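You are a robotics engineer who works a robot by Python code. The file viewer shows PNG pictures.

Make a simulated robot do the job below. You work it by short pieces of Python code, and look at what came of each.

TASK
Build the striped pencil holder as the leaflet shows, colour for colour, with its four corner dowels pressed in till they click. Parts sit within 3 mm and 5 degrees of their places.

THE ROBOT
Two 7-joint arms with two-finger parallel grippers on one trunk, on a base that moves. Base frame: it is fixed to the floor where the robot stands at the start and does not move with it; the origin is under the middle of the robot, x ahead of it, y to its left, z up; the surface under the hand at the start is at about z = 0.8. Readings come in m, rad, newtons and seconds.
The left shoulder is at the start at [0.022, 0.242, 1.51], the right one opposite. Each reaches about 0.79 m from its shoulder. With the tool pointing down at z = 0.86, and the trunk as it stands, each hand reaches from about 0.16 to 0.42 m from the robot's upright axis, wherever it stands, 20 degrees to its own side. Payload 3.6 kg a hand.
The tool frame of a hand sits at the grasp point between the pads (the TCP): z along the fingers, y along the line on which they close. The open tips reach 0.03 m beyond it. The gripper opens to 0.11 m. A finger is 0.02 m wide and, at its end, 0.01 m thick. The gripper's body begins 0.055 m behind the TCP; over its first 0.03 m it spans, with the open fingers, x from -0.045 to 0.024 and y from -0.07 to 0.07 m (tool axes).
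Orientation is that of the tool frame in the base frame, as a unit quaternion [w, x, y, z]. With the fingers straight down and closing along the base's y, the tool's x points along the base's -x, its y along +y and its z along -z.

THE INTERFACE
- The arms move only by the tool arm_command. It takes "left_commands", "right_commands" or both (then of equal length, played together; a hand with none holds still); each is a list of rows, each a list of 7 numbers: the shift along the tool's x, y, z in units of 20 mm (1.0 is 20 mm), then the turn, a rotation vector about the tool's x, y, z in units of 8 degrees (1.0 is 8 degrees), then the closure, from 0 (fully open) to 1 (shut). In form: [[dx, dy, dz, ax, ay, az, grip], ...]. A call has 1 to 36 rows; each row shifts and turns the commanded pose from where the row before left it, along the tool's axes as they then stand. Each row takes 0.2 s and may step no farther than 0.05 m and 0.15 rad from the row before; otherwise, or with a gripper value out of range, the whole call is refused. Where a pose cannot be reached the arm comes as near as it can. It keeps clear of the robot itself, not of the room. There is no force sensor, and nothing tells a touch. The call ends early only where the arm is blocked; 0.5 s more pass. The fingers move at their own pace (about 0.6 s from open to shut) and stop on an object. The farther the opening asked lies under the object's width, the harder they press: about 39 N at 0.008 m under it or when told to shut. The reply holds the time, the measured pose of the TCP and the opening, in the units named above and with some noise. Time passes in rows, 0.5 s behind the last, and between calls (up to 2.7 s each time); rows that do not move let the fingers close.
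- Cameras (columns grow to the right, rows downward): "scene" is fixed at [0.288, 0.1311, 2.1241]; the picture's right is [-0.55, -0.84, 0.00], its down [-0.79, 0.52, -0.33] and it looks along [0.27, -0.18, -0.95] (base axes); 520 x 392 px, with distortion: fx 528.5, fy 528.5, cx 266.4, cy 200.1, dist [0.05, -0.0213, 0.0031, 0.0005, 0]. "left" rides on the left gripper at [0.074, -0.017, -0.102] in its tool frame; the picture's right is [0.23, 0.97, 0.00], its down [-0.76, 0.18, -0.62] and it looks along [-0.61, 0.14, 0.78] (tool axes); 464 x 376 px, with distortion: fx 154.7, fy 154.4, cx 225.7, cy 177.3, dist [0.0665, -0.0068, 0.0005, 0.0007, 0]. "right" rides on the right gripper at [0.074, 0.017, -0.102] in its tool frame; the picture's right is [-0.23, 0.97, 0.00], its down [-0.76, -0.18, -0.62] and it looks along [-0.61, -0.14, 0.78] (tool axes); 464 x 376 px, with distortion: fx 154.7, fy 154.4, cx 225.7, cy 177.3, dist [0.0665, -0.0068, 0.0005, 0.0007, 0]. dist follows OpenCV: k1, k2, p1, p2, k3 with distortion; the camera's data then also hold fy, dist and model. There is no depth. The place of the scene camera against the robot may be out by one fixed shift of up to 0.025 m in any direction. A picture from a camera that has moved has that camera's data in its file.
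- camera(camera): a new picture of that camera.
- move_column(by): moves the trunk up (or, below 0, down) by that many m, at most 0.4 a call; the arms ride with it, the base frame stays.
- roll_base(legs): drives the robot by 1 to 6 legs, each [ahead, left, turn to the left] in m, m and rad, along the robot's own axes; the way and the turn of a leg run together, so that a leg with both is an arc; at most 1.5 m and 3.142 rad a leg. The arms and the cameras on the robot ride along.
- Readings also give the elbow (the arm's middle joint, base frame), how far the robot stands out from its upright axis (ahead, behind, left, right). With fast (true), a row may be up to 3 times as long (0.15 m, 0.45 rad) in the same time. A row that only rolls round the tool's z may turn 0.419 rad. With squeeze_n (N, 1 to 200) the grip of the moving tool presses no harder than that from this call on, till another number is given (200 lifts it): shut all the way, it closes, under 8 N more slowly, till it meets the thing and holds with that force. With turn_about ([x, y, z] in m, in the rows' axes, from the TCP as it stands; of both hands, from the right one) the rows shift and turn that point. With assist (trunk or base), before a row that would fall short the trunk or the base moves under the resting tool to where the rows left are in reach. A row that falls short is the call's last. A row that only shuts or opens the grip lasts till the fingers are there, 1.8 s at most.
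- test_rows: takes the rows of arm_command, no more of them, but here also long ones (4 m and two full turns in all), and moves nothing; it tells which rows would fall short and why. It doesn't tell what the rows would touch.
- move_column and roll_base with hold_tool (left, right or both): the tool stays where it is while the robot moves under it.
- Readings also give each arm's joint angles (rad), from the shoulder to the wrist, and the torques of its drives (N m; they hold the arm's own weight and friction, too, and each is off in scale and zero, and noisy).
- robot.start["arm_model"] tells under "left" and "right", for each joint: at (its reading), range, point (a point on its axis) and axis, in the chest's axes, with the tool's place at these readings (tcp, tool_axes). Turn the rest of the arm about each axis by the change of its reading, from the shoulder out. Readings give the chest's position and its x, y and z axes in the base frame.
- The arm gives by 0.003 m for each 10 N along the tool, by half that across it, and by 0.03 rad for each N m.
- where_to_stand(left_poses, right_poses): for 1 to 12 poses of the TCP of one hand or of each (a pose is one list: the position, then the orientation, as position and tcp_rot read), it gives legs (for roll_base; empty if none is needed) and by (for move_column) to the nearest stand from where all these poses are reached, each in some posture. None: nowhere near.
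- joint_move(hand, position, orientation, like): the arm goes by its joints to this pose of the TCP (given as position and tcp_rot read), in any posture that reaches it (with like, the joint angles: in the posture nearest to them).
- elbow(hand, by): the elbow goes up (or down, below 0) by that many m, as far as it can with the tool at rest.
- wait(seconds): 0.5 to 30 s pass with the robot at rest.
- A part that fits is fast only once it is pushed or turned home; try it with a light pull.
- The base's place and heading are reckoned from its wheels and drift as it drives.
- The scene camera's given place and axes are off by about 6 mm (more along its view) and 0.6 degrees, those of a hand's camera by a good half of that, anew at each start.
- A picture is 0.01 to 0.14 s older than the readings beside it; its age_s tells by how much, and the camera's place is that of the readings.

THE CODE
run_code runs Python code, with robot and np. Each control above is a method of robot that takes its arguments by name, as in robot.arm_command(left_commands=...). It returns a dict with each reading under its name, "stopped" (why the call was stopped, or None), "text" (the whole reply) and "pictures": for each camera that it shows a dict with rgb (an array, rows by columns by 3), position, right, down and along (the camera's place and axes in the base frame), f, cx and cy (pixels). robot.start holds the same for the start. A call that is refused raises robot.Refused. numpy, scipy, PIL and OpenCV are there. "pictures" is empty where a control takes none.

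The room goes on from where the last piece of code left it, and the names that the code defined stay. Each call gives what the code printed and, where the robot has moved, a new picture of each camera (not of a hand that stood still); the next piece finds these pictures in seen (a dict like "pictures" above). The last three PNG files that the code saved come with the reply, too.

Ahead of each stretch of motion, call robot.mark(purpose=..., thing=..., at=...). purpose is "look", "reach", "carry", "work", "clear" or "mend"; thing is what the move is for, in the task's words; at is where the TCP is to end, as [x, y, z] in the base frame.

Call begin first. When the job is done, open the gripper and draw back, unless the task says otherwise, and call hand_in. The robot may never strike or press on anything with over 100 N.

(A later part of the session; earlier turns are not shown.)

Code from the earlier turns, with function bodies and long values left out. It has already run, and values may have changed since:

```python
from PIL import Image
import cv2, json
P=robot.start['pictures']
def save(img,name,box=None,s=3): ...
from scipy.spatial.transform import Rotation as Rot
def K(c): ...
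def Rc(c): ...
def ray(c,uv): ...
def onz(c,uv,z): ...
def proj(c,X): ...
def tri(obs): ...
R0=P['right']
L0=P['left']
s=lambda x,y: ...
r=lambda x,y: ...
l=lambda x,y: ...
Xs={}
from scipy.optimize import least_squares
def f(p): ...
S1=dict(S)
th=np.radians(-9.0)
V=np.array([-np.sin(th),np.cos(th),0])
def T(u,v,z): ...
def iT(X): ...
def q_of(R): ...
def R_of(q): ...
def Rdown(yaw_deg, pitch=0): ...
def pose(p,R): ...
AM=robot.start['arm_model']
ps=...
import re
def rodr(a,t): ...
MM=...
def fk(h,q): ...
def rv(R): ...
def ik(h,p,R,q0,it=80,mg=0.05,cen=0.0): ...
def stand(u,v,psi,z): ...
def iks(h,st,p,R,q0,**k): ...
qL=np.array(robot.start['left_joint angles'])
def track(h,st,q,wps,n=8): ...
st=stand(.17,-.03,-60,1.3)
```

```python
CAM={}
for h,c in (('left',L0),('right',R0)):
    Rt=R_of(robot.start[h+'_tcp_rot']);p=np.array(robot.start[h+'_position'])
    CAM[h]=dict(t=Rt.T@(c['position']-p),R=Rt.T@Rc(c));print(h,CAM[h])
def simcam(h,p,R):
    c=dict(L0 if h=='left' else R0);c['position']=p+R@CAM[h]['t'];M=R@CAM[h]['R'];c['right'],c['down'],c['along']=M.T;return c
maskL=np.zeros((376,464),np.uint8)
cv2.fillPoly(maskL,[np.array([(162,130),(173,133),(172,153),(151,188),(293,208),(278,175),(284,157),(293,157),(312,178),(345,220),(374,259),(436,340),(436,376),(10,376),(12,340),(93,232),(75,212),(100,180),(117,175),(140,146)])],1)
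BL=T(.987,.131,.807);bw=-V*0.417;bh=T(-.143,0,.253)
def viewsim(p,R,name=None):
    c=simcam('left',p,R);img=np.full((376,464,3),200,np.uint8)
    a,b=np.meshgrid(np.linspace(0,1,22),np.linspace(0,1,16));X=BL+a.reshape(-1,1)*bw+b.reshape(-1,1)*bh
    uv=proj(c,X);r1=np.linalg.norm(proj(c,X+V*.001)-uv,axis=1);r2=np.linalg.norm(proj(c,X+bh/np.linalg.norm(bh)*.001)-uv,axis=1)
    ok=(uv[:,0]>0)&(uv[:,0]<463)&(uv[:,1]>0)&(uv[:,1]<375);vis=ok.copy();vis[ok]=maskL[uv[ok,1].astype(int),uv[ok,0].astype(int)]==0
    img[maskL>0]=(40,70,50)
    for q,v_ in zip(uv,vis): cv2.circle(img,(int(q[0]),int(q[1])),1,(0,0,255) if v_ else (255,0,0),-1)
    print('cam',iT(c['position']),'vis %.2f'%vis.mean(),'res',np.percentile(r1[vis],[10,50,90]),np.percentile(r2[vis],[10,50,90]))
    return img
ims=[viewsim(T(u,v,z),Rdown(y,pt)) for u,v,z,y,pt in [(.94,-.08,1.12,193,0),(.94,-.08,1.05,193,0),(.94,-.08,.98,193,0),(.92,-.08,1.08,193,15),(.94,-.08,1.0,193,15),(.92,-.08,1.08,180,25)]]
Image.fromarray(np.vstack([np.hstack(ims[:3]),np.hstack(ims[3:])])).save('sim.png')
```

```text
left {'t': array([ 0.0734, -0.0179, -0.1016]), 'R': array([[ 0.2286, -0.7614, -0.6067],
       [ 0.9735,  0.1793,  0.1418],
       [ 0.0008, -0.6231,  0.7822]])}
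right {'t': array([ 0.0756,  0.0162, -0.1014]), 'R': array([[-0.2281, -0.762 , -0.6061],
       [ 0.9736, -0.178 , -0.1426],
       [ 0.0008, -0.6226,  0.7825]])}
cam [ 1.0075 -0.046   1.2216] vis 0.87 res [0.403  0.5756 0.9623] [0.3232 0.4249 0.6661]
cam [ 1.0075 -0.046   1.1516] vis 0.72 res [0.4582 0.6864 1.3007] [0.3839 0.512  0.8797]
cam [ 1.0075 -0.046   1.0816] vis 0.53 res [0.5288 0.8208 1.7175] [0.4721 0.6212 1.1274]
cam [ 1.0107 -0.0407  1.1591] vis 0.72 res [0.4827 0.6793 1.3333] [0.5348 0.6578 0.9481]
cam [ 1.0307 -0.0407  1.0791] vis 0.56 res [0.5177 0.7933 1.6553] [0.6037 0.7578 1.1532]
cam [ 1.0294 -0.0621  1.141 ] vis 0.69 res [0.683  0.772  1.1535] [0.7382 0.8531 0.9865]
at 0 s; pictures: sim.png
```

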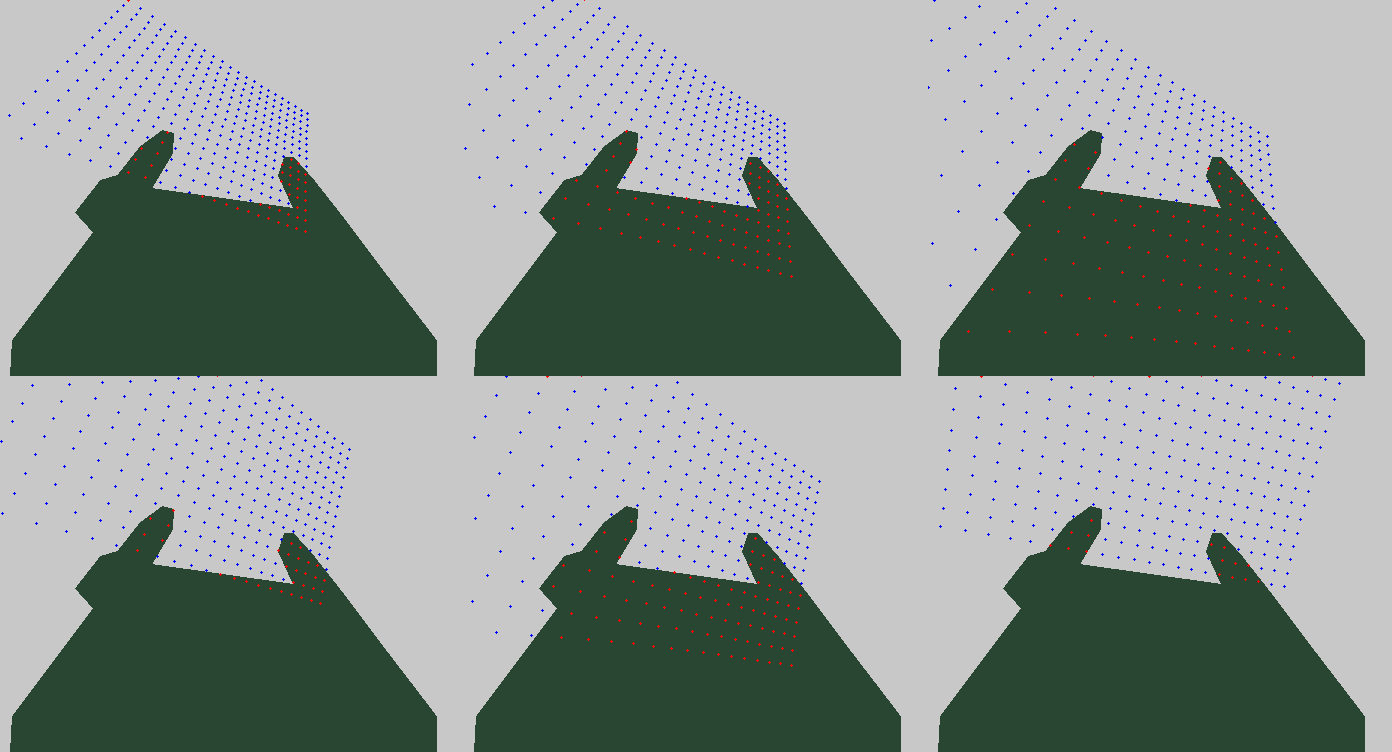

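```python
ims=[viewsim(T(u,v,z),Rdown(y,pt)) for u,v,z,y,pt in [(.93,-.08,1.10,170,6),(.93,-.08,1.07,170,10),(.925,-.08,1.05,175,13)]]
Image.fromarray(np.hstack(ims)).save('sim.png')
def marg(h,q): rg=MM[h]['rg'];return np.minimum(q-rg[:,0],rg[:,1]-q)
view=[(T(.65,-.1,1.15),Rdown(-125)),(T(.93,-.08,1.10),Rdown(170,6))]
def evalst(st,y0):
    res=track('left',st,qL,view);q=res[-1][0];print(' view',q,round(res[-1][1],4))
    W=[('hold',T(.6,0,1.08),y0),('L near',T(.5,.2,.95),y0),('L near up',T(.5,.2,1.06),y0),('hold NL',T(.53,.04,1.06),0 if y0==-90 else -180),('hold NL low',T(.53,.04,.92),0 if y0==-90 else -180),('hold NL -180',T(.53,.04,1.0),-90),('hold NL -180',T(.53,.04,1.0),-180),('R near',T(.5,-.2,1.06),y0),('R far',T(.78,-.2,.95),y0),('L far',T(.78,.2,.95),y0),('frame',T(.87,.2,.84),-90)]
    for (n,_,_),(q,e,pts) in zip(W,track('left',st,q,[(p,Rdown(y)) for n,p,y in W],n=6)):
        print('  %-12s'%n,np.round(q,2),'e %.3f'%e,'m %.2f'%marg('left',q).min(),np.round(iT(pts[3]),2))
for a in [(.17,-.05,-60,1.33),(.17,-.1,-45,1.31)]:
    print(a);evalst(stand(*a),-90)
```

```text
cam [ 1.0155 -0.0769  1.1933] vis 0.91 res [0.5647 0.6287 0.7257] [0.4393 0.5225 0.6825]
cam [ 1.0217 -0.078   1.1573] vis 0.88 res [0.6487 0.709  0.8176] [0.5452 0.617  0.7516]
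cam [ 1.0206 -0.0704  1.1324] vis 0.84 res [0.6975 0.7739 1.0038] [0.6411 0.7139 0.8445]
(0.17, -0.05, -60, 1.33)
 view [ 1.0805  1.0992 -0.7527  0.7647  1.9676 -2.1935 -1.9344] 0.0001
  hold         [ 0.68  1.94 -1.16  2.46  1.81 -1.27  0.43] e 0.025 m 0.05 [0.63 0.24 1.41]
  L near       [-0.04  1.84 -1.84  2.43 -0.31 -0.75  1.59] e 0.043 m 0.08 [0.65 0.21 1.39]
  L near up    [ 0.1   2.3  -2.02  2.46 -1.25 -0.29  2.11] e 0.048 m 0.05 [0.59 0.21 1.52]
  hold NL      [ 0.62  1.97 -1.38  2.46  1.64 -1.03  1.88] e 0.084 m 0.05 [0.62 0.25 1.41]
  hold NL low  [ 0.26  1.59 -1.47  2.44  0.75 -1.06  2.61] e 0.070 m 0.07 [0.66 0.2  1.31]
  hold NL -180 [ 0.49  1.79 -1.5   2.46  1.15 -0.95  0.65] e 0.051 m 0.05 [0.65 0.22 1.37]
  hold NL -180 [ 0.52  1.79 -1.53  2.46  1.15 -0.96 -0.92] e 0.051 m 0.05 [0.65 0.23 1.37]
  R near       [ 1.19  0.98 -1.46  2.34  1.89 -1.9   1.43] e 0.053 m 0.17 [0.69 0.02 1.26]
  R far        [ 0.78  1.03 -1.01  1.36  1.71 -1.62  0.21] e 0.000 m 1.15 [0.68 0.06 1.21]
  L far        [ 0.6   1.89 -1.73  1.61  2.2  -0.59 -0.96] e 0.000 m 0.66 [0.63 0.24 1.39]
  frame        [-0.14  1.24 -0.6   0.68  2.24 -1.   -1.22] e 0.000 m 0.62 [0.64 0.19 1.21]
(0.17, -0.1, -45, 1.31)
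 view [ 1.5067  0.574  -0.623   0.0849  1.3284 -2.0347 -2.3901] 0.0148
  hold         [ 1.31  0.55 -0.1   0.08  1.24 -2.51 -0.34] e 0.294 m 0.05 [ 0.66 -0.02  1.27]
  L near       [-0.04  0.96  0.73  0.08  1.46 -1.86 -1.72] e 0.320 m 0.05 [0.55 0.24 1.15]
  L near up    [-0.03  1.25  1.16  0.08  1.37 -2.43 -1.39] e 0.330 m 0.05 [0.58 0.27 1.24]
  hold NL      [ 1.12  0.63  0.32  0.08  0.91 -2.45  1.04] e 0.359 m 0.05 [0.66 0.03 1.23]
  hold NL low  [ 0.7   0.51  0.03  0.08  1.   -1.72  0.65] e 0.346 m 0.05 [0.6  0.03 1.12]
  hold NL -180 [ 0.91  0.59 -0.01  0.08  1.14 -2.11 -0.73] e 0.333 m 0.05 [0.64 0.02 1.17]
  hold NL -180 [ 0.91  0.6  -0.07  0.08  1.19 -2.11 -2.3 ] e 0.333 m 0.05 [0.63 0.02 1.17]
  R near       [ 1.32 -0.25 -0.35  0.08  1.16 -2.35  0.37] e 0.334 m 0.05 [ 0.5  -0.21  1.26]
  R far        [ 1.2   0.24 -0.35  0.08  0.94 -1.69 -0.5 ] e 0.230 m 0.05 [ 0.61 -0.1   1.23]
  L far        [ 0.82  1.    0.14  0.08  1.05 -1.74 -1.34] e 0.123 m 0.05 [0.64 0.14 1.22]
  frame        [ 0.61  0.86  0.28  0.19  0.89 -1.39 -1.39] e 0.087 m 0.16 [0.62 0.13 1.16]
at 0 s; pictures: sim.png
```

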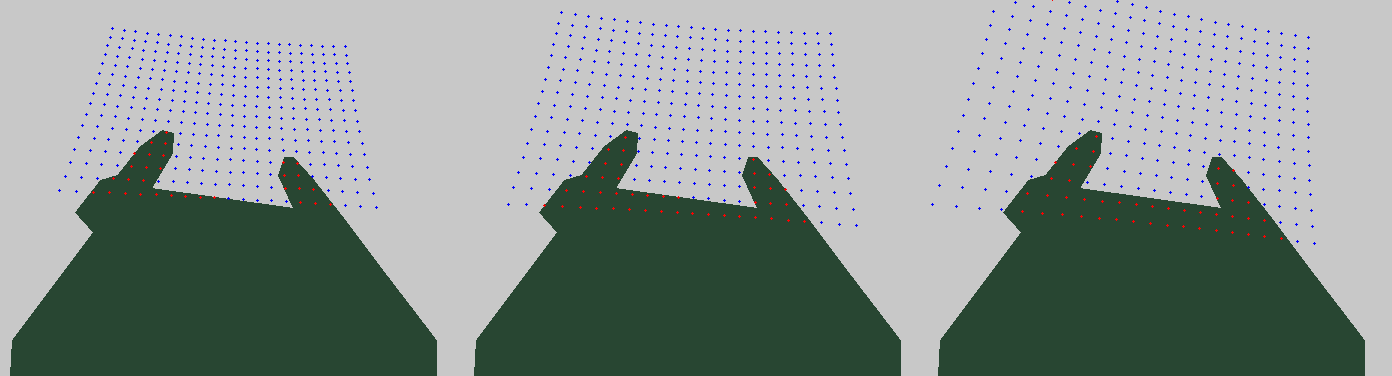

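```python
for i in range(5):
    o=robot.camera(camera='left');c=o['pictures']['left']
    print([k for k in o.keys()] if i==0 else '',c['position'],c['along'],o.get('left_position'),o.get('left_tcp_rot'),c['age_s'])
print(o['text'])
d=c['rgb'].astype(float)-L0['rgb'];print(d.std(axis=(0,1)))
```

```text
['stopped', 'text', 'taken', 'pictures'] [0.326  0.0802 1.2321] [ 0.6052  0.1418 -0.7834] None None 0.031
 [0.326  0.0802 1.2321] [ 0.6052  0.1418 -0.7834] None None 0.031
 [0.326  0.0802 1.2321] [ 0.6052  0.1418 -0.7834] None None 0.031
 [0.326  0.0802 1.2321] [ 0.6052  0.1418 -0.7834] None None 0.031
 [0.326  0.0802 1.2321] [ 0.6052  0.1418 -0.7834] None None 0.031
taken
[1.2754 1.2712 1.2894]
at 0 s; pictures: none, as the robot has not moved
```

```python
def brief(o):
    for k in ('stopped','time_s','left_position','left_tcp_rot','left_opening','left_joint angles','left_elbow','right_position','right_opening','right_joint angles','robot x, y, heading','stands out','chest position','chest axes','trunk travel left (down, up)'):
        if k in o: print(k,o[k])
def arcleg(dx,dy,t):
    if abs(t)<1e-6: return [dx,dy,0.]
    M=np.array([[np.sin(t),-(1-np.cos(t))],[1-np.cos(t),np.sin(t)]])/t
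    a=np.linalg.solve(M,[dx,dy]);return [float(a[0]),float(a[1]),float(t)]
tgt=T(.17,-.03,0)
robot.mark(purpose='look',thing='leaflet',at=[float(x) for x in T(.93,-.08,1.08)])
o=robot.roll_base(legs=[arcleg(tgt[0],tgt[1],np.radians(-71))]);print(o['text'])
cur=o
```

```text
time_s: 3.6
left_position: [0.3723, -0.4098, 1.1297]
left_tcp_rot: [-0.001, 0.595, 0.804, 0.0]
left_opening: 0.1098
left_joint angles: [0.326, -0.106, -0.356, 1.67, 1.159, -2.691, 1.518]
left_joint torques: [10.73, -3.64, 0.23, 6.15, -0.19, 0.16, -0.2]
left_elbow: [0.3936, -0.1379, 1.2256]
right_position: [0.0296, -0.5937, 1.1562]
right_tcp_rot: [0.0, 0.595, 0.804, 0.0]
right_opening: 0.1098
right_joint angles: [0.564, -0.145, 0.309, 1.471, 1.791, 2.576, 1.782]
right_joint torques: [13.45, -0.5, -1.31, 5.04, -0.05, 0.07, 0.0]
right_elbow: [0.0236, -0.3173, 1.2612]
trunk travel left (down, up): [-0.623, 0.14]
robot x, y, heading: [0.164, -0.0565, -1.277]
stands out: [0.528, 0.319, 0.3, 0.353]
chest position: [0.1607, -0.0599, 1.5103]
chest axes: [[0.2916, -0.9565, -0.0048], [0.9565, 0.2916, 0.0001], [0.0013, -0.0046, 1.0]]
at 4 s; pictures: scene, right, left
```

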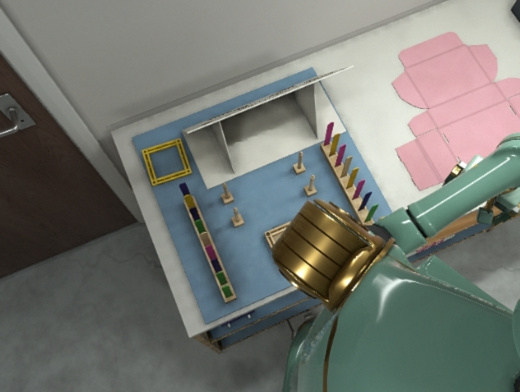

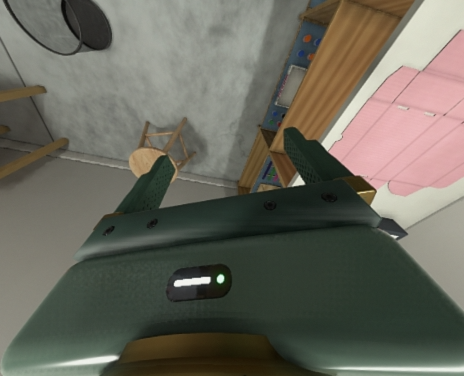

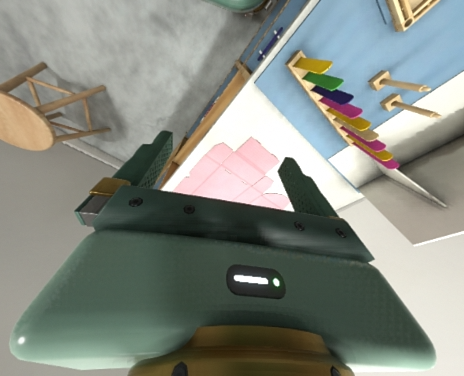

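```python
LOG=[]   # all pictures kept for calibration
def keep(tag,h,c): LOG.append(dict(tag=tag,h=h,c=c));return c
keep('start','left',L0);keep('start','right',R0)
c=keep('stand1','left',seen['left']);cr=seen['right']
print('stool',iT(onz(cr,(150,163),.5)),iT(tri([(cr,(150,163)),(c,(15,122))])[0]))
def over(c,X,name,box=None,s=4,col=(255,0,0),img=None):
    im=Image.fromarray(np.clip(c['rgb'] if img is None else img,0,255).astype(np.uint8))
    box=box or (0,0,im.width,im.height);im=im.crop(box);im=np.array(im.resize((int(im.width*s),int(im.height*s)),Image.BICUBIC))
    if X is not None and len(X):
        for q in proj(c,X):
            cv2.circle(im,(int(round(((q[0]+.5-box[0])*s-.5)*16)),int(round(((q[1]+.5-box[1])*s-.5)*16))),28,col,-1,cv2.LINE_AA,4)
    if name: Image.fromarray(im).save(name)
    return im
over(c,[Xs['d1'],Xs['d2'],Xs['d1b'],Xs['FR'],[0.4699,-0.2896,0.9463],[0.7387,-0.3324,0.9461],[0.8231,-0.3294,1.0094],[0.7902,-0.4149,1.06]],'l0.png',(260,0,464,260),4);
```

```text
stool [-0.2094 -1.0906  0.5   ] [-0.2416 -1.1754  0.4047]
at 4 s; pictures: l0.png
```

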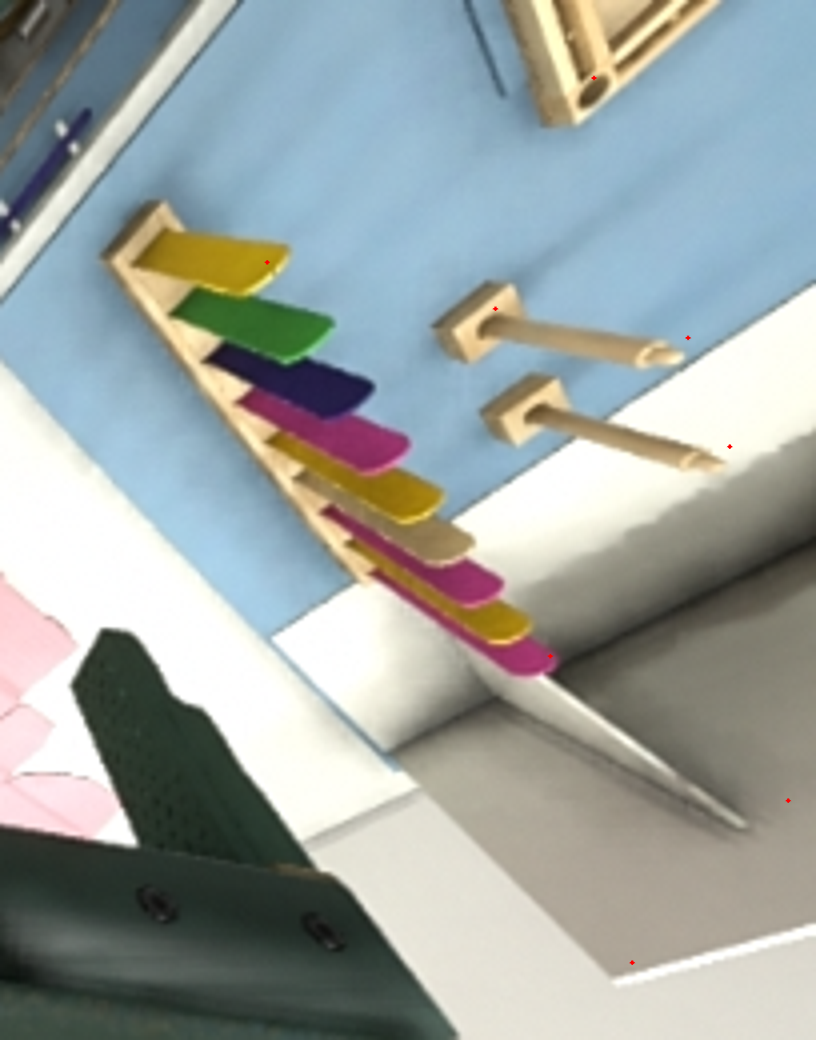

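```python
o=robot.move_column(by=-0.19,hold_tool='left');print(o['text']);cur=o
```

```text
time_s: 4.4
left_position: [0.3725, -0.4102, 1.1299]
left_tcp_rot: [-0.001, 0.595, 0.804, 0.0]
left_opening: 0.1098
left_joint angles: [0.323, -0.138, -0.325, 1.688, 1.182, -2.766, 1.548]
left_joint torques: [11.52, -3.89, -0.41, 5.34, -0.26, 0.14, -0.23]
left_elbow: [0.3827, -0.1407, 1.2196]
left hand out of reach, approached as far as the arm can: row 1
right_position: [0.0301, -0.5947, 1.148]
right_tcp_rot: [0.0, 0.595, 0.804, 0.0]
right_opening: 0.1098
right_joint angles: [0.565, -0.145, 0.311, 1.473, 1.789, 2.576, 1.78]
right_joint torques: [12.95, 0.57, -0.89, 5.19, 0.11, -0.04, 0.06]
right_elbow: [0.0243, -0.3204, 1.2517]
trunk travel left (down, up): [-0.616, 0.147]
robot x, y, heading: [0.1639, -0.0564, -1.277]
stands out: [0.528, 0.319, 0.302, 0.353]
chest position: [0.1621, -0.0584, 1.5028]
chest axes: [[0.2923, -0.9563, -0.0059], [0.9563, 0.2923, 0.0001], [0.0016, -0.0057, 1.0]]
at 4 s; pictures: scene, right
```

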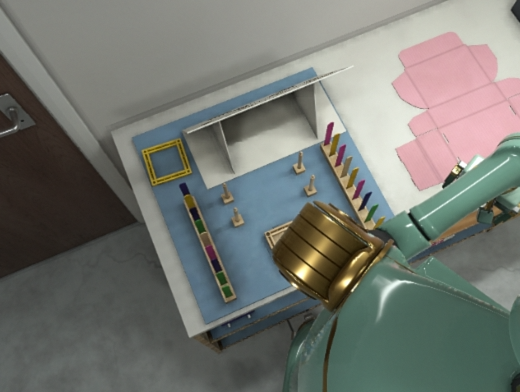

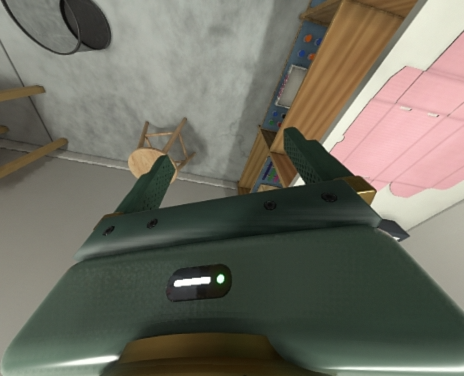

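```python
def mount(sg):
    a=np.array([-0.6065,sg*0.1421,0.7823]);a/=np.linalg.norm(a)
    r_=np.array([sg*0.1421,0.6065,0]);r_/=np.linalg.norm(r_);return np.array([r_,np.cross(a,r_),a]).T
CAM={'left':dict(t=np.array([.074,-.017,-.102]),R=mount(1)),'right':dict(t=np.array([.074,.017,-.102]),R=mount(-1))}
def toolpose(h,c):
    R=Rc(c)@CAM[h]['R'].T;return np.array(c['position'])-R@CAM[h]['t'],R
def snap(h,n=6,tag=None):
    cs=[robot.camera(camera=h)['pictures'][h] for i in range(n)]
    c=dict(cs[-1]);c['rgb']=np.mean([x['rgb'] for x in cs],0).astype(np.float32)
    if tag: keep(tag,h,c)
    return c
def now(h): return toolpose(h,robot.camera(camera=h)['pictures'][h])
def path_rows(p0,R0_,g0,wps,vmax=0.045,wmax=0.13,blend=0.03,nmin=2,ease=True):
    # wps: list of (p,R,grip); smooth path through them, corners rounded, eased at both ends
    Ps=[np.array(p0)];Rs=[R0_];Gs=[g0]
    for p,R,g in wps: Ps.append(np.array(p));Rs.append(R);Gs.append(g)
    L=[max(np.linalg.norm(Ps[i+1]-Ps[i])/vmax,np.linalg.norm(rv(Rs[i].T@Rs[i+1]))/wmax,1e-3) for i in range(len(wps))]
    S_=np.r_[0,np.cumsum(L)];tot=S_[-1]
    def at(s_):
        s_=min(max(s_,0),tot);i=min(np.searchsorted(S_,s_,side='right')-1,len(L)-1);f_=(s_-S_[i])/L[i]
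        return Ps[i]+(Ps[i+1]-Ps[i])*f_,Rs[i]@Rot.from_rotvec(rv(Rs[i].T@Rs[i+1])*f_).as_matrix(),Gs[i]+(Gs[i+1]-Gs[i])*f_
    n=max(nmin,int(np.ceil(tot+(1.0 if ease else 0))))
    w=np.ones(n)
    if ease and n>2: w[0]=w[-1]=.5
    ss=np.cumsum(w)/w.sum()*tot
    rows=[];p,R=Ps[0],Rs[0]
    for s_ in ss:
        p1,R1,g=at(s_);rows.append([float(x) for x in np.r_[R.T@(p1-p)/0.02,rv(R.T@R1)/np.radians(8),np.clip(g,0,1)]]);p,R=p1,R1
    return rows
def chest(o): return np.array(o['chest position']),np.array(o['chest axes']).T
p,R=now('left');print(iT(p),cur['left_position'],p)
rows=path_rows(p,R,0,[(T(.62,-.2,1.13),Rdown(-115),0),(T(.88,-.08,1.13),Rdown(-180),0)]);print(len(rows))
print(robot.test_rows(left_commands=rows)['text'])
rows=path_rows(p,R,0,[(T(.62,-.2,1.13),Rdown(-115),0),(T(.86,-.08,1.13),Rdown(-180),0),(T(.93,-.08,1.11),Rdown(-190,5),0)]);print(len(rows))
print(robot.test_rows(left_commands=rows)['text'])
st=chest(cur);print(iT(st[0]+st[1]@MM['left']['pt'][1]))
```

```text
[ 0.4319 -0.3488  1.1307] [0.3725, -0.4102, 1.1299] [ 0.372  -0.412   1.1307]
17
every row is in reach
19
every row is in reach
[0.3951 0.0562 1.5029]
at 4 s; pictures: scene
```

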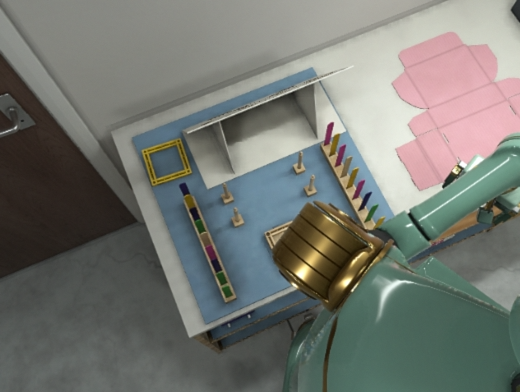

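```python
CMD={}
def go(h,wps,g0=None,test=False,start=None,**kw):
    global cur
    pk={k:kw.pop(k) for k in ('vmax','wmax','nmin','ease') if k in kw}
    hold=kw.pop('hold',0)
    p,R,g=CMD[h] if start is None else start
    rows=path_rows(p,R,g if g0 is None else g0,wps,**pk)
    rows+= [[0,0,0,0,0,0,rows[-1][6]]]*hold
    if test: return robot.test_rows(**{h+'_commands':rows})['text']
    o=robot.arm_command(**{h+'_commands':rows},**kw);cur=o;CMD[h]=wps[-1]
    pm,Rm=toolpose(h,o['pictures'][h]) if h in o['pictures'] else now(h)
    extra=[l_ for l_ in o['text'].split('\n') if not re.match(r'^(time_s|left_|right_|trunk travel|robot x|stands out|chest )',l_)]
    print('rows',len(rows),'t',o['time_s'],'stopped',o['stopped'],extra,'| at',iT(pm),'err mm',np.round(iT(pm-wps[-1][0])*1000,1),'deg',np.round(np.degrees(iT(rv(Rm@wps[-1][1].T))),2),'open',o[h+'_opening'],'q',o[h+'_joint angles'])
    return o
p,R=now('left');CMD['left']=(p,R,0)
o=go('left',[(T(.62,-.2,1.135),Rdown(-115),0),(T(.89,-.08,1.135),Rdown(-186),0)])
brief(o)
c=snap('left',8,'look1');over(c,None,'l0.png',(40,0,420,240),3);
```

```text
rows 18 t 8.5 stopped None ["left joints allow a turn about the tool's z of: [1.047, -6.109]"] | at [ 0.89   -0.0788  1.1355] err mm [-0.   1.2  0.5] deg [ 0.19 -0.06 -0.06] open 0.1098 q [0.304, 0.86, 0.18, 1.107, 1.414, -2.053, -1.899]
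stopped None
time_s 8.5
left_position [0.8657, -0.2161, 1.1354]
left_tcp_rot [-0.001, 0.991, -0.131, 0.0]
left_opening 0.1098
left_joint angles [0.304, 0.86, 0.18, 1.107, 1.414, -2.053, -1.899]
left_elbow [0.6522, -0.0208, 1.3196]
right_position [0.0306, -0.5942, 1.1484]
right_opening 0.1098
right_joint angles [0.565, -0.145, 0.309, 1.475, 1.785, 2.583, 1.777]
robot x, y, heading [0.164, -0.0564, -1.277]
stands out [0.528, 0.319, 0.724, 0.352]
chest position [0.1623, -0.0581, 1.5025]
chest axes [[0.2923, -0.9563, -0.0058], [0.9563, 0.2923, -0.0001], [0.0018, -0.0056, 1.0]]
trunk travel left (down, up) [-0.616, 0.147]
at 8 s; pictures: scene, left, l0.png
```

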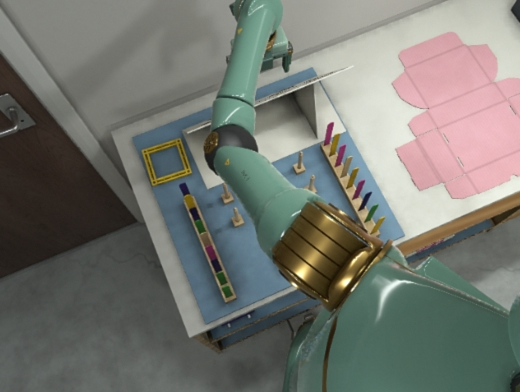

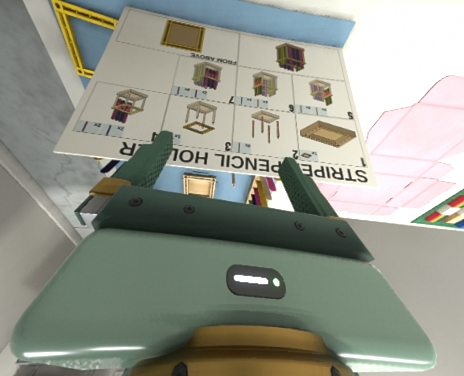

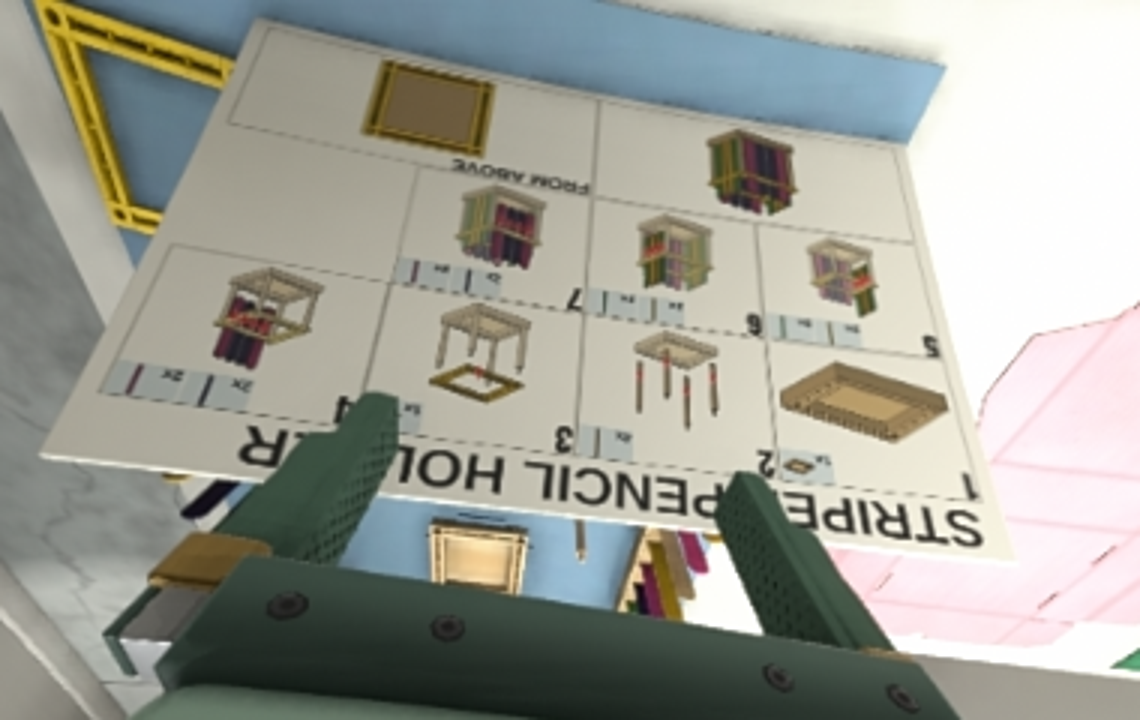

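```python
cc=lambda x,y:(40+x/3-.5,y/3-.5)
corn=[cc(1015,562),cc(40,457),cc(257,19),cc(907,147)]  # TL,TR,BR,BL as read
obj=np.array([[0,0,0],[.417,0,0],[.417,.29,0],[0,.29,0]])
def fitboard(c,corn,W=.417):
    def f(x):
        R=Rot.from_rotvec(x[:3]).as_matrix();ob=np.array([[0,0,0],[W,0,0],[W,x[6],0],[0,x[6],0]])
        return (proj(c,ob@R.T+x[3:6])-np.array(corn)).ravel()
    ey=-bh/np.linalg.norm(bh);R=np.array([V,ey,np.cross(V,ey)]).T
    o=least_squares(f,np.r_[rv(R),BL+bw+bh,.29]);return Rot.from_rotvec(o.x[:3]).as_matrix(),o.x[3:6],o.x[6],o.fun
Rb_,tb_,Hb,e=fitboard(c,corn);print(iT(tb_),iT(tb_+Rb_@[.417,0,0]),iT(tb_+Rb_@[0,Hb,0]),Hb,e)
def rectify(c,Rb_,tb_,box=(0,0,.417,.29),ppm=3500,interp=cv2.INTER_CUBIC):
    xs=np.arange(box[0],box[2],1/ppm);ys=np.arange(box[1],box[3],1/ppm);a,b=np.meshgrid(xs,ys)
    X=np.stack([a.ravel(),b.ravel(),0*a.ravel()],1)@Rb_.T+tb_;uv=proj(c,X).astype(np.float32).reshape(a.shape+(2,))
    return np.clip(cv2.remap(np.asarray(c['rgb'],np.float32),uv[...,0],uv[...,1],interp),0,255).astype(np.uint8)
Image.fromarray(rectify(c,Rb_,tb_)).save('leaf.png')
```

```text
[ 0.8403 -0.299   1.0679] [0.8456 0.118  1.0691] [ 0.9917 -0.3002  0.8142] 0.2953878340594688 [ 0.3122  0.7355  0.4022 -0.5432 -0.5974  0.105  -0.5506 -0.2456]
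at 8 s; pictures: leaf.png
```

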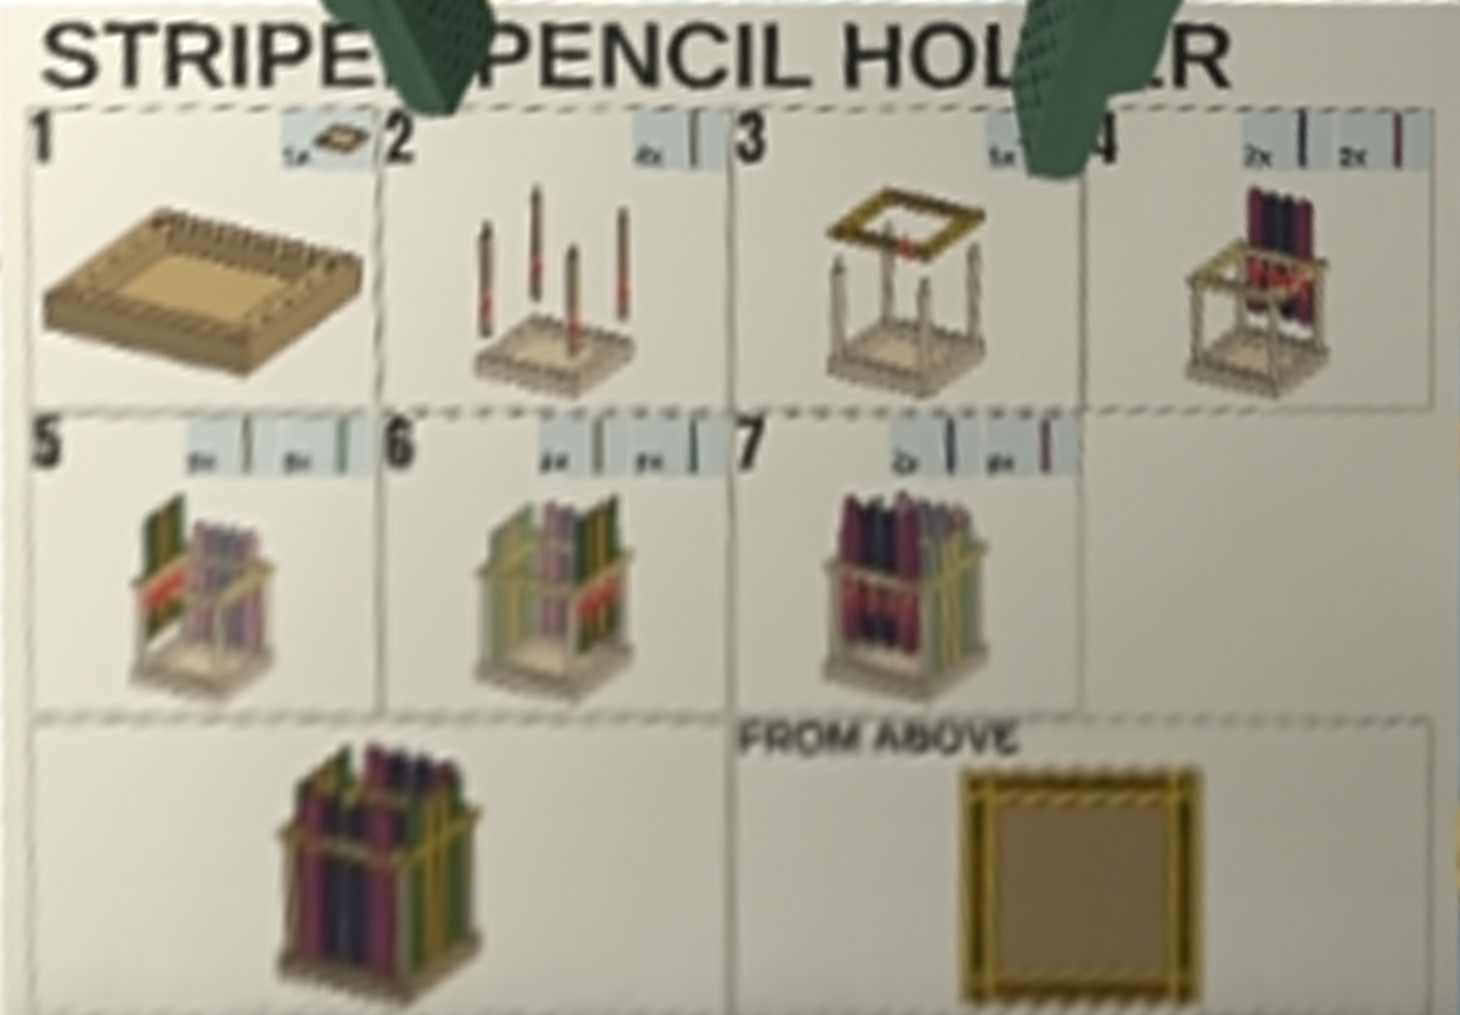

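```python
c=snap('left',24)
def sharpen(img,sig=0.8,it=15):
    from scipy.ndimage import gaussian_filter as gf
    x=np.asarray(img,float)+1;y=x.copy()
    for i in range(it): y*=gf(x/gf(y,(sig,sig,0)),(sig,sig,0))
    return y-1
c2=dict(c);c2['rgb']=(np.clip(sharpen(c['rgb'],0.6,10),0,255)/255)**0.7*255
bx=lambda x0,y0,x1,y1:(x0/3500,y0/3500,x1/3500,y1/3500)
a=[rectify(c2,Rb_,tb_,bx(x,y,x+240,y+300),7000,cv2.INTER_LANCZOS4)[:598,:478] for x,y in [(1150,110),(100,420),(440,420),(790,420),(260,720),(960,720)]]
Image.fromarray(np.vstack([np.hstack(a[:3]),np.hstack(a[3:])])).save('leaf.png')
im=Image.fromarray(c2['rgb'].astype(np.uint8)).crop((180,35,345,110)).rotate(180).resize((165*9,75*9),Image.NEAREST);im.save('raw.png')
```

```text
at 8 s; pictures: leaf.png, raw.png
```

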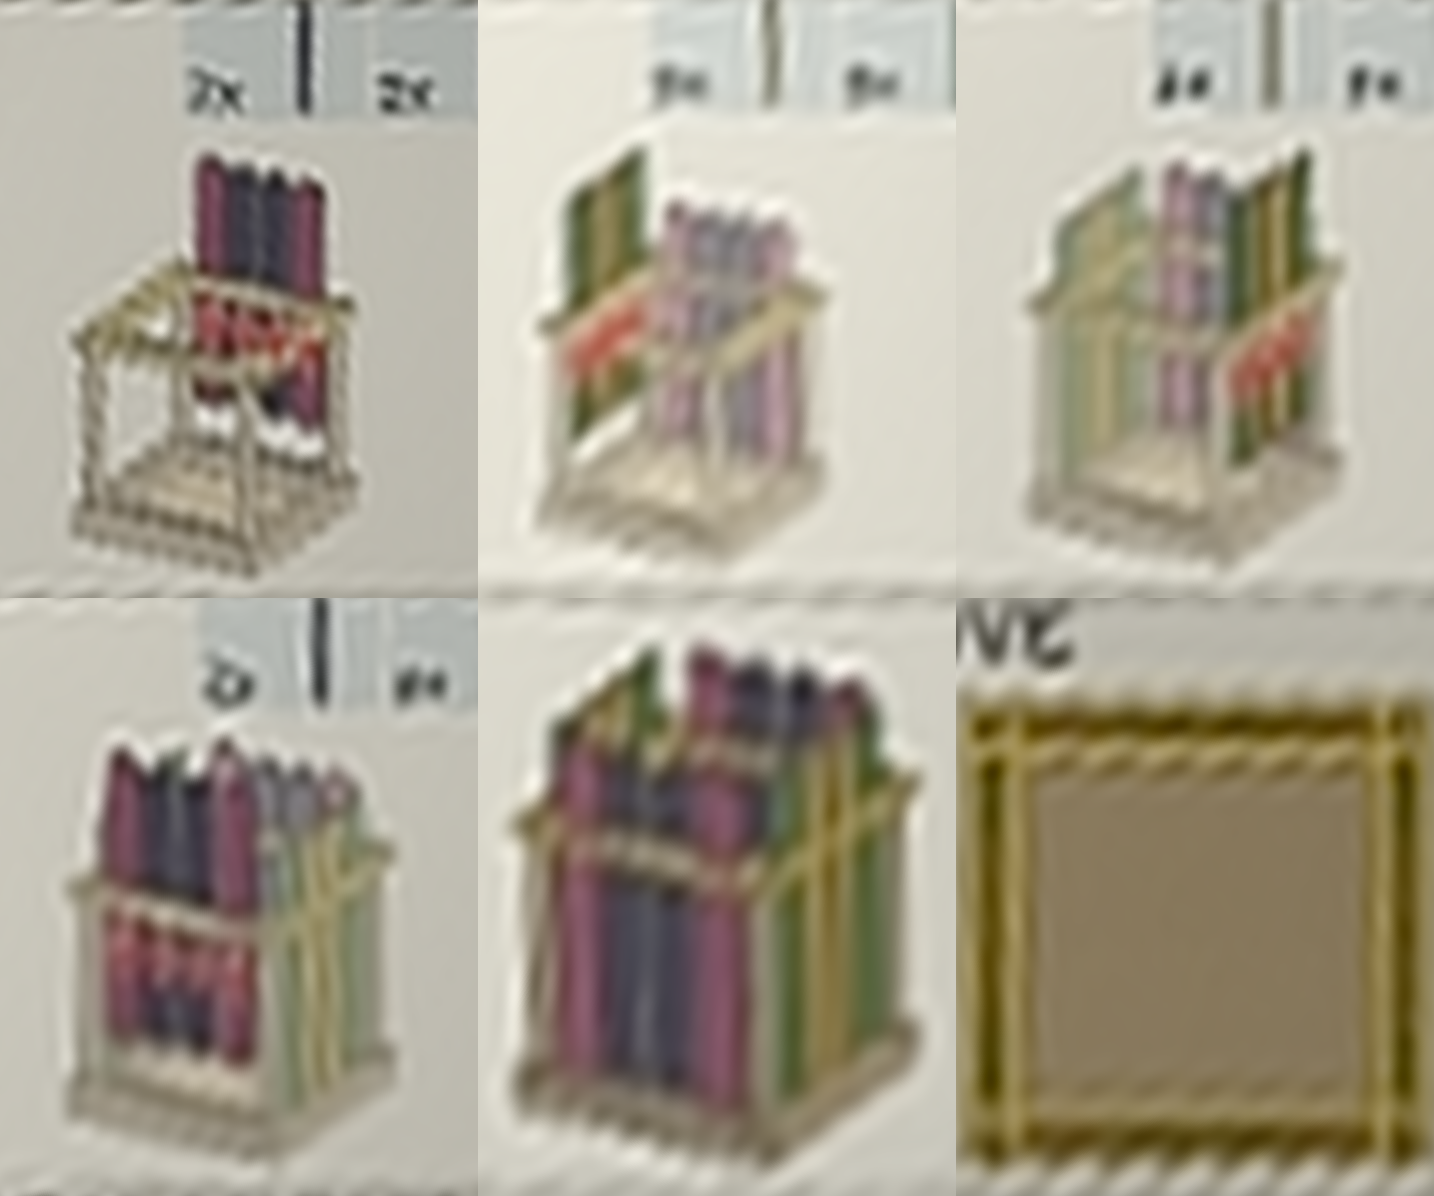

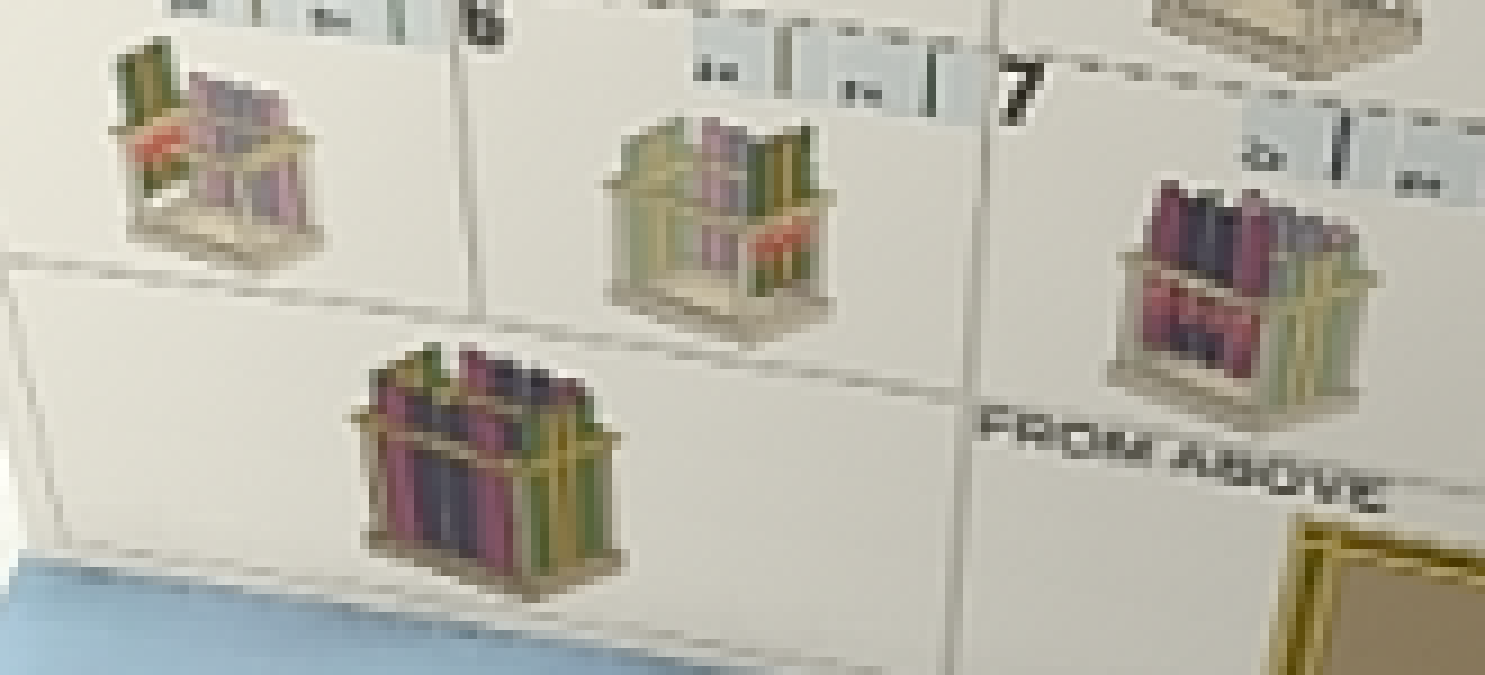

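```python
import colorsys
def hs(px): h_,s_,v_=colorsys.rgb_to_hsv(*(np.array(px)/255));return (round(h_*360),round(s_,2),round(v_,2))
im=c['rgb'][35:110,180:345][::-1,::-1]
for nm,y,x0,x1 in [('step5',8,12,20),('step6',18,82,91),('final',58,56,69),('final base',64,48,60),('frame',64,141,148)]:
    print(nm,[hs(im[y,x]) for x in range(x0,x1)])
print('wood step1',hs(c['rgb'][136,333]),hs(c['rgb'][127,325]))
print(go('left',[(T(.78,-.09,1.135),Rdown(-184),0),(T(.70,-.11,1.06),Rdown(-180),0),(T(.68,-.12,.91),Rdown(-180),.7),(T(.68,-.12,.96),Rdown(-180),1),(T(.615,-.06,.96),Rdown(-180),1),(T(.615,-.06,.90),Rdown(-180),1),(T(.52,.04,.95),Rdown(-90),1),(T(.52,.04,.9),Rdown(-90),1),(T(.75,-.12,.91),Rdown(-90),1)],test=True))
```

```text
step5 [(63, np.float32(0.1), np.float32(0.75)), (73, np.float32(0.21), np.float32(0.45)), (67, np.float32(0.44), np.float32(0.29)), (54, np.float32(0.49), np.float32(0.35)), (50, np.float32(0.51), np.float32(0.4)), (56, np.float32(0.51), np.float32(0.33)), (70, np.float32(0.38), np.float32(0.35)), (71, np.float32(0.17), np.float32(0.59))]
step6 [(54, np.float32(0.15), np.float32(0.38)), (78, np.float32(0.26), np.float32(0.27)), (72, np.float32(0.44), np.float32(0.24)), (56, np.float32(0.49), np.float32(0.3)), (47, np.float32(0.62), np.float32(0.34)), (47, np.float32(0.52), np.float32(0.42)), (56, np.float32(0.58), np.float32(0.29)), (70, np.float32(0.37), np.float32(0.32)), (74, np.float32(0.16), np.float32(0.56))]
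final [(359, np.float32(0.39), np.float32(0.3)), (29, np.float32(0.32), np.float32(0.36)), (55, np.float32(0.29), np.float32(0.37)), (72, np.float32(0.43), np.float32(0.29)), (64, np.float32(0.57), np.float32(0.26)), (50, np.float32(0.56), np.float32(0.36)), (45, np.float32(0.61), np.float32(0.39)), (47, np.float32(0.6), np.float32(0.36)), (60, np.float32(0.53), np.float32(0.29)), (76, np.float32(0.51), np.float32(0.27)), (74, np.float32(0.39), np.float32(0.3)), (56, np.float32(0.24), np.float32(0.42)), (47, np.float32(0.15), np.float32(0.64))]
final base [(47, np.float32(0.1), np.float32(0.73)), (46, np.float32(0.11), np.float32(0.73)), (45, np.float32(0.14), np.float32(0.64)), (43, np.float32(0.19), np.float32(0.5)), (41, np.float32(0.23), np.float32(0.46)), (38, np.float32(0.26), np.float32(0.42)), (34, np.float32(0.29), np.float32(0.39)), (30, np.float32(0.3), np.float32(0.39)), (31, np.float32(0.34), np.float32(0.35)), (35, np.float32(0.38), np.float32(0.33)), (41, np.float32(0.36), np.float32(0.36)), (45, np.float32(0.36), np.float32(0.38))]
frame [(47, np.float32(0.15), np.float32(0.67)), (46, np.float32(0.29), np.float32(0.57)), (46, np.float32(0.47), np.float32(0.47)), (46, np.float32(0.66), np.float32(0.34)), (47, np.float32(0.9), np.float32(0.24)), (47, np.float32(0.68), np.float32(0.35)), (45, np.float32(0.58), np.float32(0.45))]
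wood step1 (39, np.float32(0.43), np.float32(0.71)) (38, np.float32(0.43), np.float32(0.47))
every row is in reach
at 8 s; pictures: scene
```

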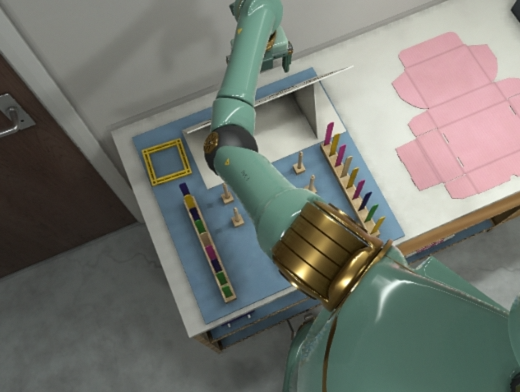

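```python
robot.mark(purpose='reach',thing='first corner dowel',at=[float(x) for x in T(.682,-.125,.91)])
o=go('left',[(T(.78,-.10,1.13),Rdown(-184),0),(T(.68,-.12,1.0),Rdown(-180),0)])
c=snap('left',8,'d1_hover');over(c,None,'l0.png',(60,0,400,230),4);
```

```text
rows 8 t 10.5 stopped None ["left joints allow a turn about the tool's z of: [1.745, -2.967]"] | at [ 0.6789 -0.1188  0.9983] err mm [-1.1  1.2 -1.7] deg [ 0.22  0.08 -0.14] open 0.1098 q [-0.119, 0.518, 0.063, 1.614, 1.105, -1.841, -1.478]
at 11 s; pictures: scene, left, l0.png
```

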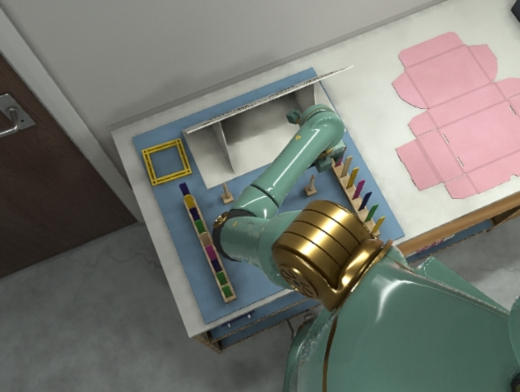

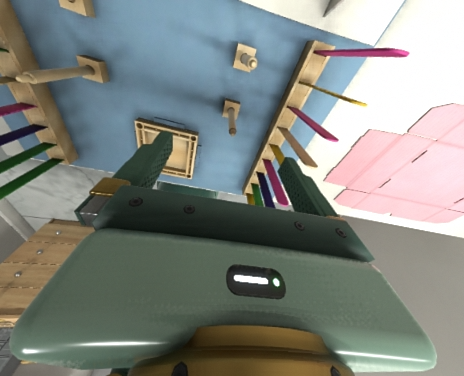

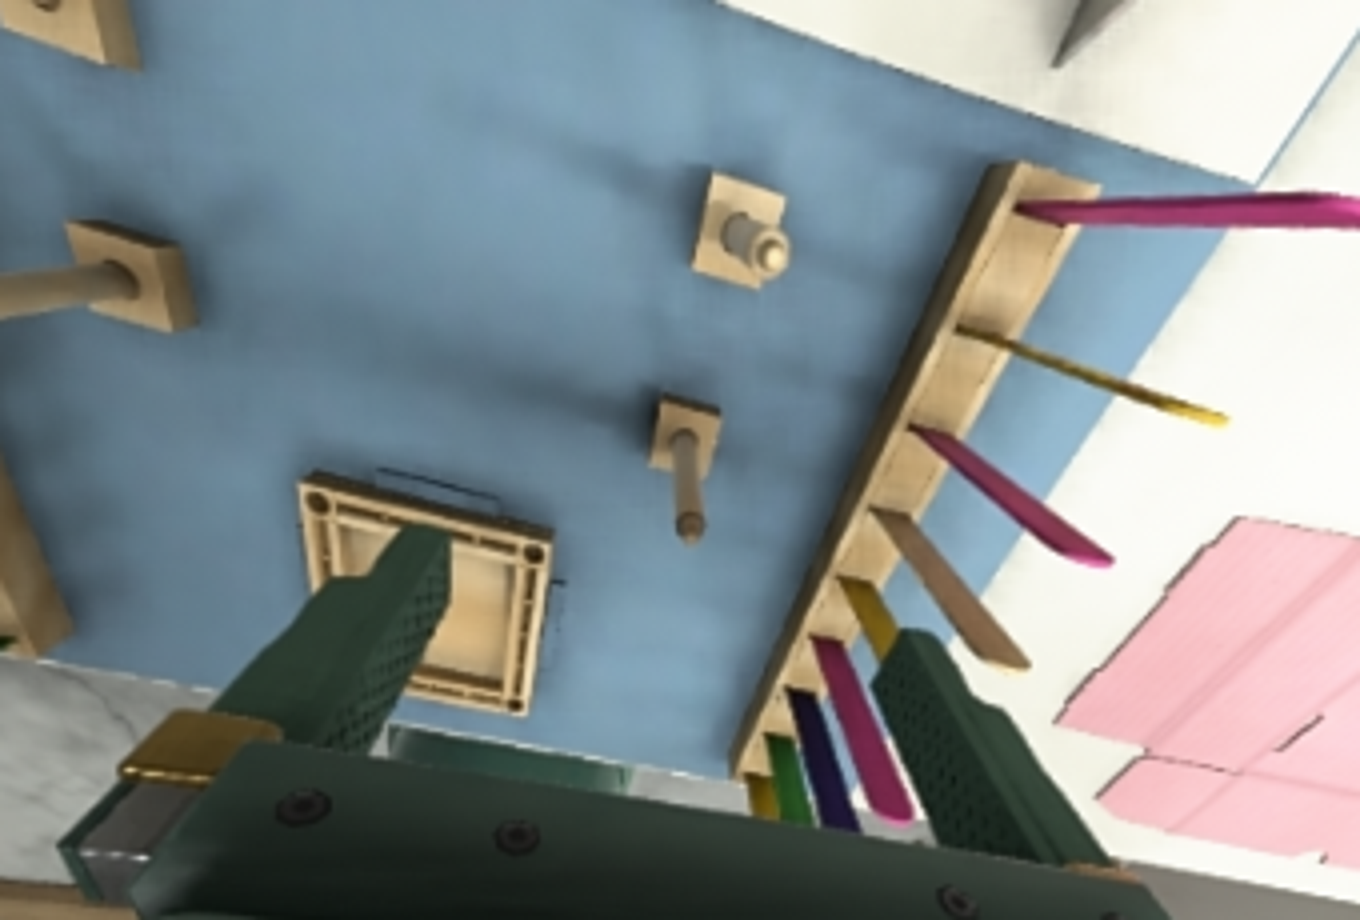

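```python
from PIL import ImageDraw
def zoom(c,box,s=10,name=None,X=None,lines=None,tick=10,gamma=1.0,sharp=False,pts2=None):
    img=np.asarray(c['rgb'],np.float32)
    if sharp: img=sharpen(img,0.6,6).astype(np.float32)
    x0,y0,x1,y1=box;xs=x0+(np.arange(int((x1-x0)*s)))/s;ys=y0+(np.arange(int((y1-y0)*s)))/s
    a,b=np.meshgrid(xs.astype(np.float32),ys.astype(np.float32))
    im=np.clip(cv2.remap(img,a,b,cv2.INTER_CUBIC),0,255);im=((im/255)**gamma*255).astype(np.uint8)
    f=lambda q:(int(round((q[0]-x0)*s*16)),int(round((q[1]-y0)*s*16)))
    if lines is not None:
        for ln in lines:
            col=(255,0,0)
            if isinstance(ln,tuple): ln,col=ln
            q=proj(c,ln);cv2.polylines(im,[np.array([f(k) for k in q],np.int32)],False,col,1,cv2.LINE_AA,4)
    if X is not None:
        for q in proj(c,X): cv2.circle(im,f(q),32,(255,0,0),-1,cv2.LINE_AA,4)
    if pts2 is not None:
        for q in pts2: cv2.circle(im,f(q),24,(0,255,255),-1,cv2.LINE_AA,4)
    if name: Image.fromarray(im).save(name)
    return im
# zoomed pixel (X,Y) <-> picture pixel (x0+X/s,y0+Y/s)
G={l_['tag']+l_['h'][0]:l_['c'] for l_ in LOG};print(G.keys())
zoom(c,(125,105,215,190),12,'a.png');zoom(c,(205,30,275,145),10,'b.png');
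zoom(G['stand1l'],(350,0,460,125),10,'c.png');
```

```text
dict_keys(['startl', 'startr', 'stand1l', 'look1l', 'd1_hoverl'])
at 11 s; pictures: a.png, b.png, c.png
```

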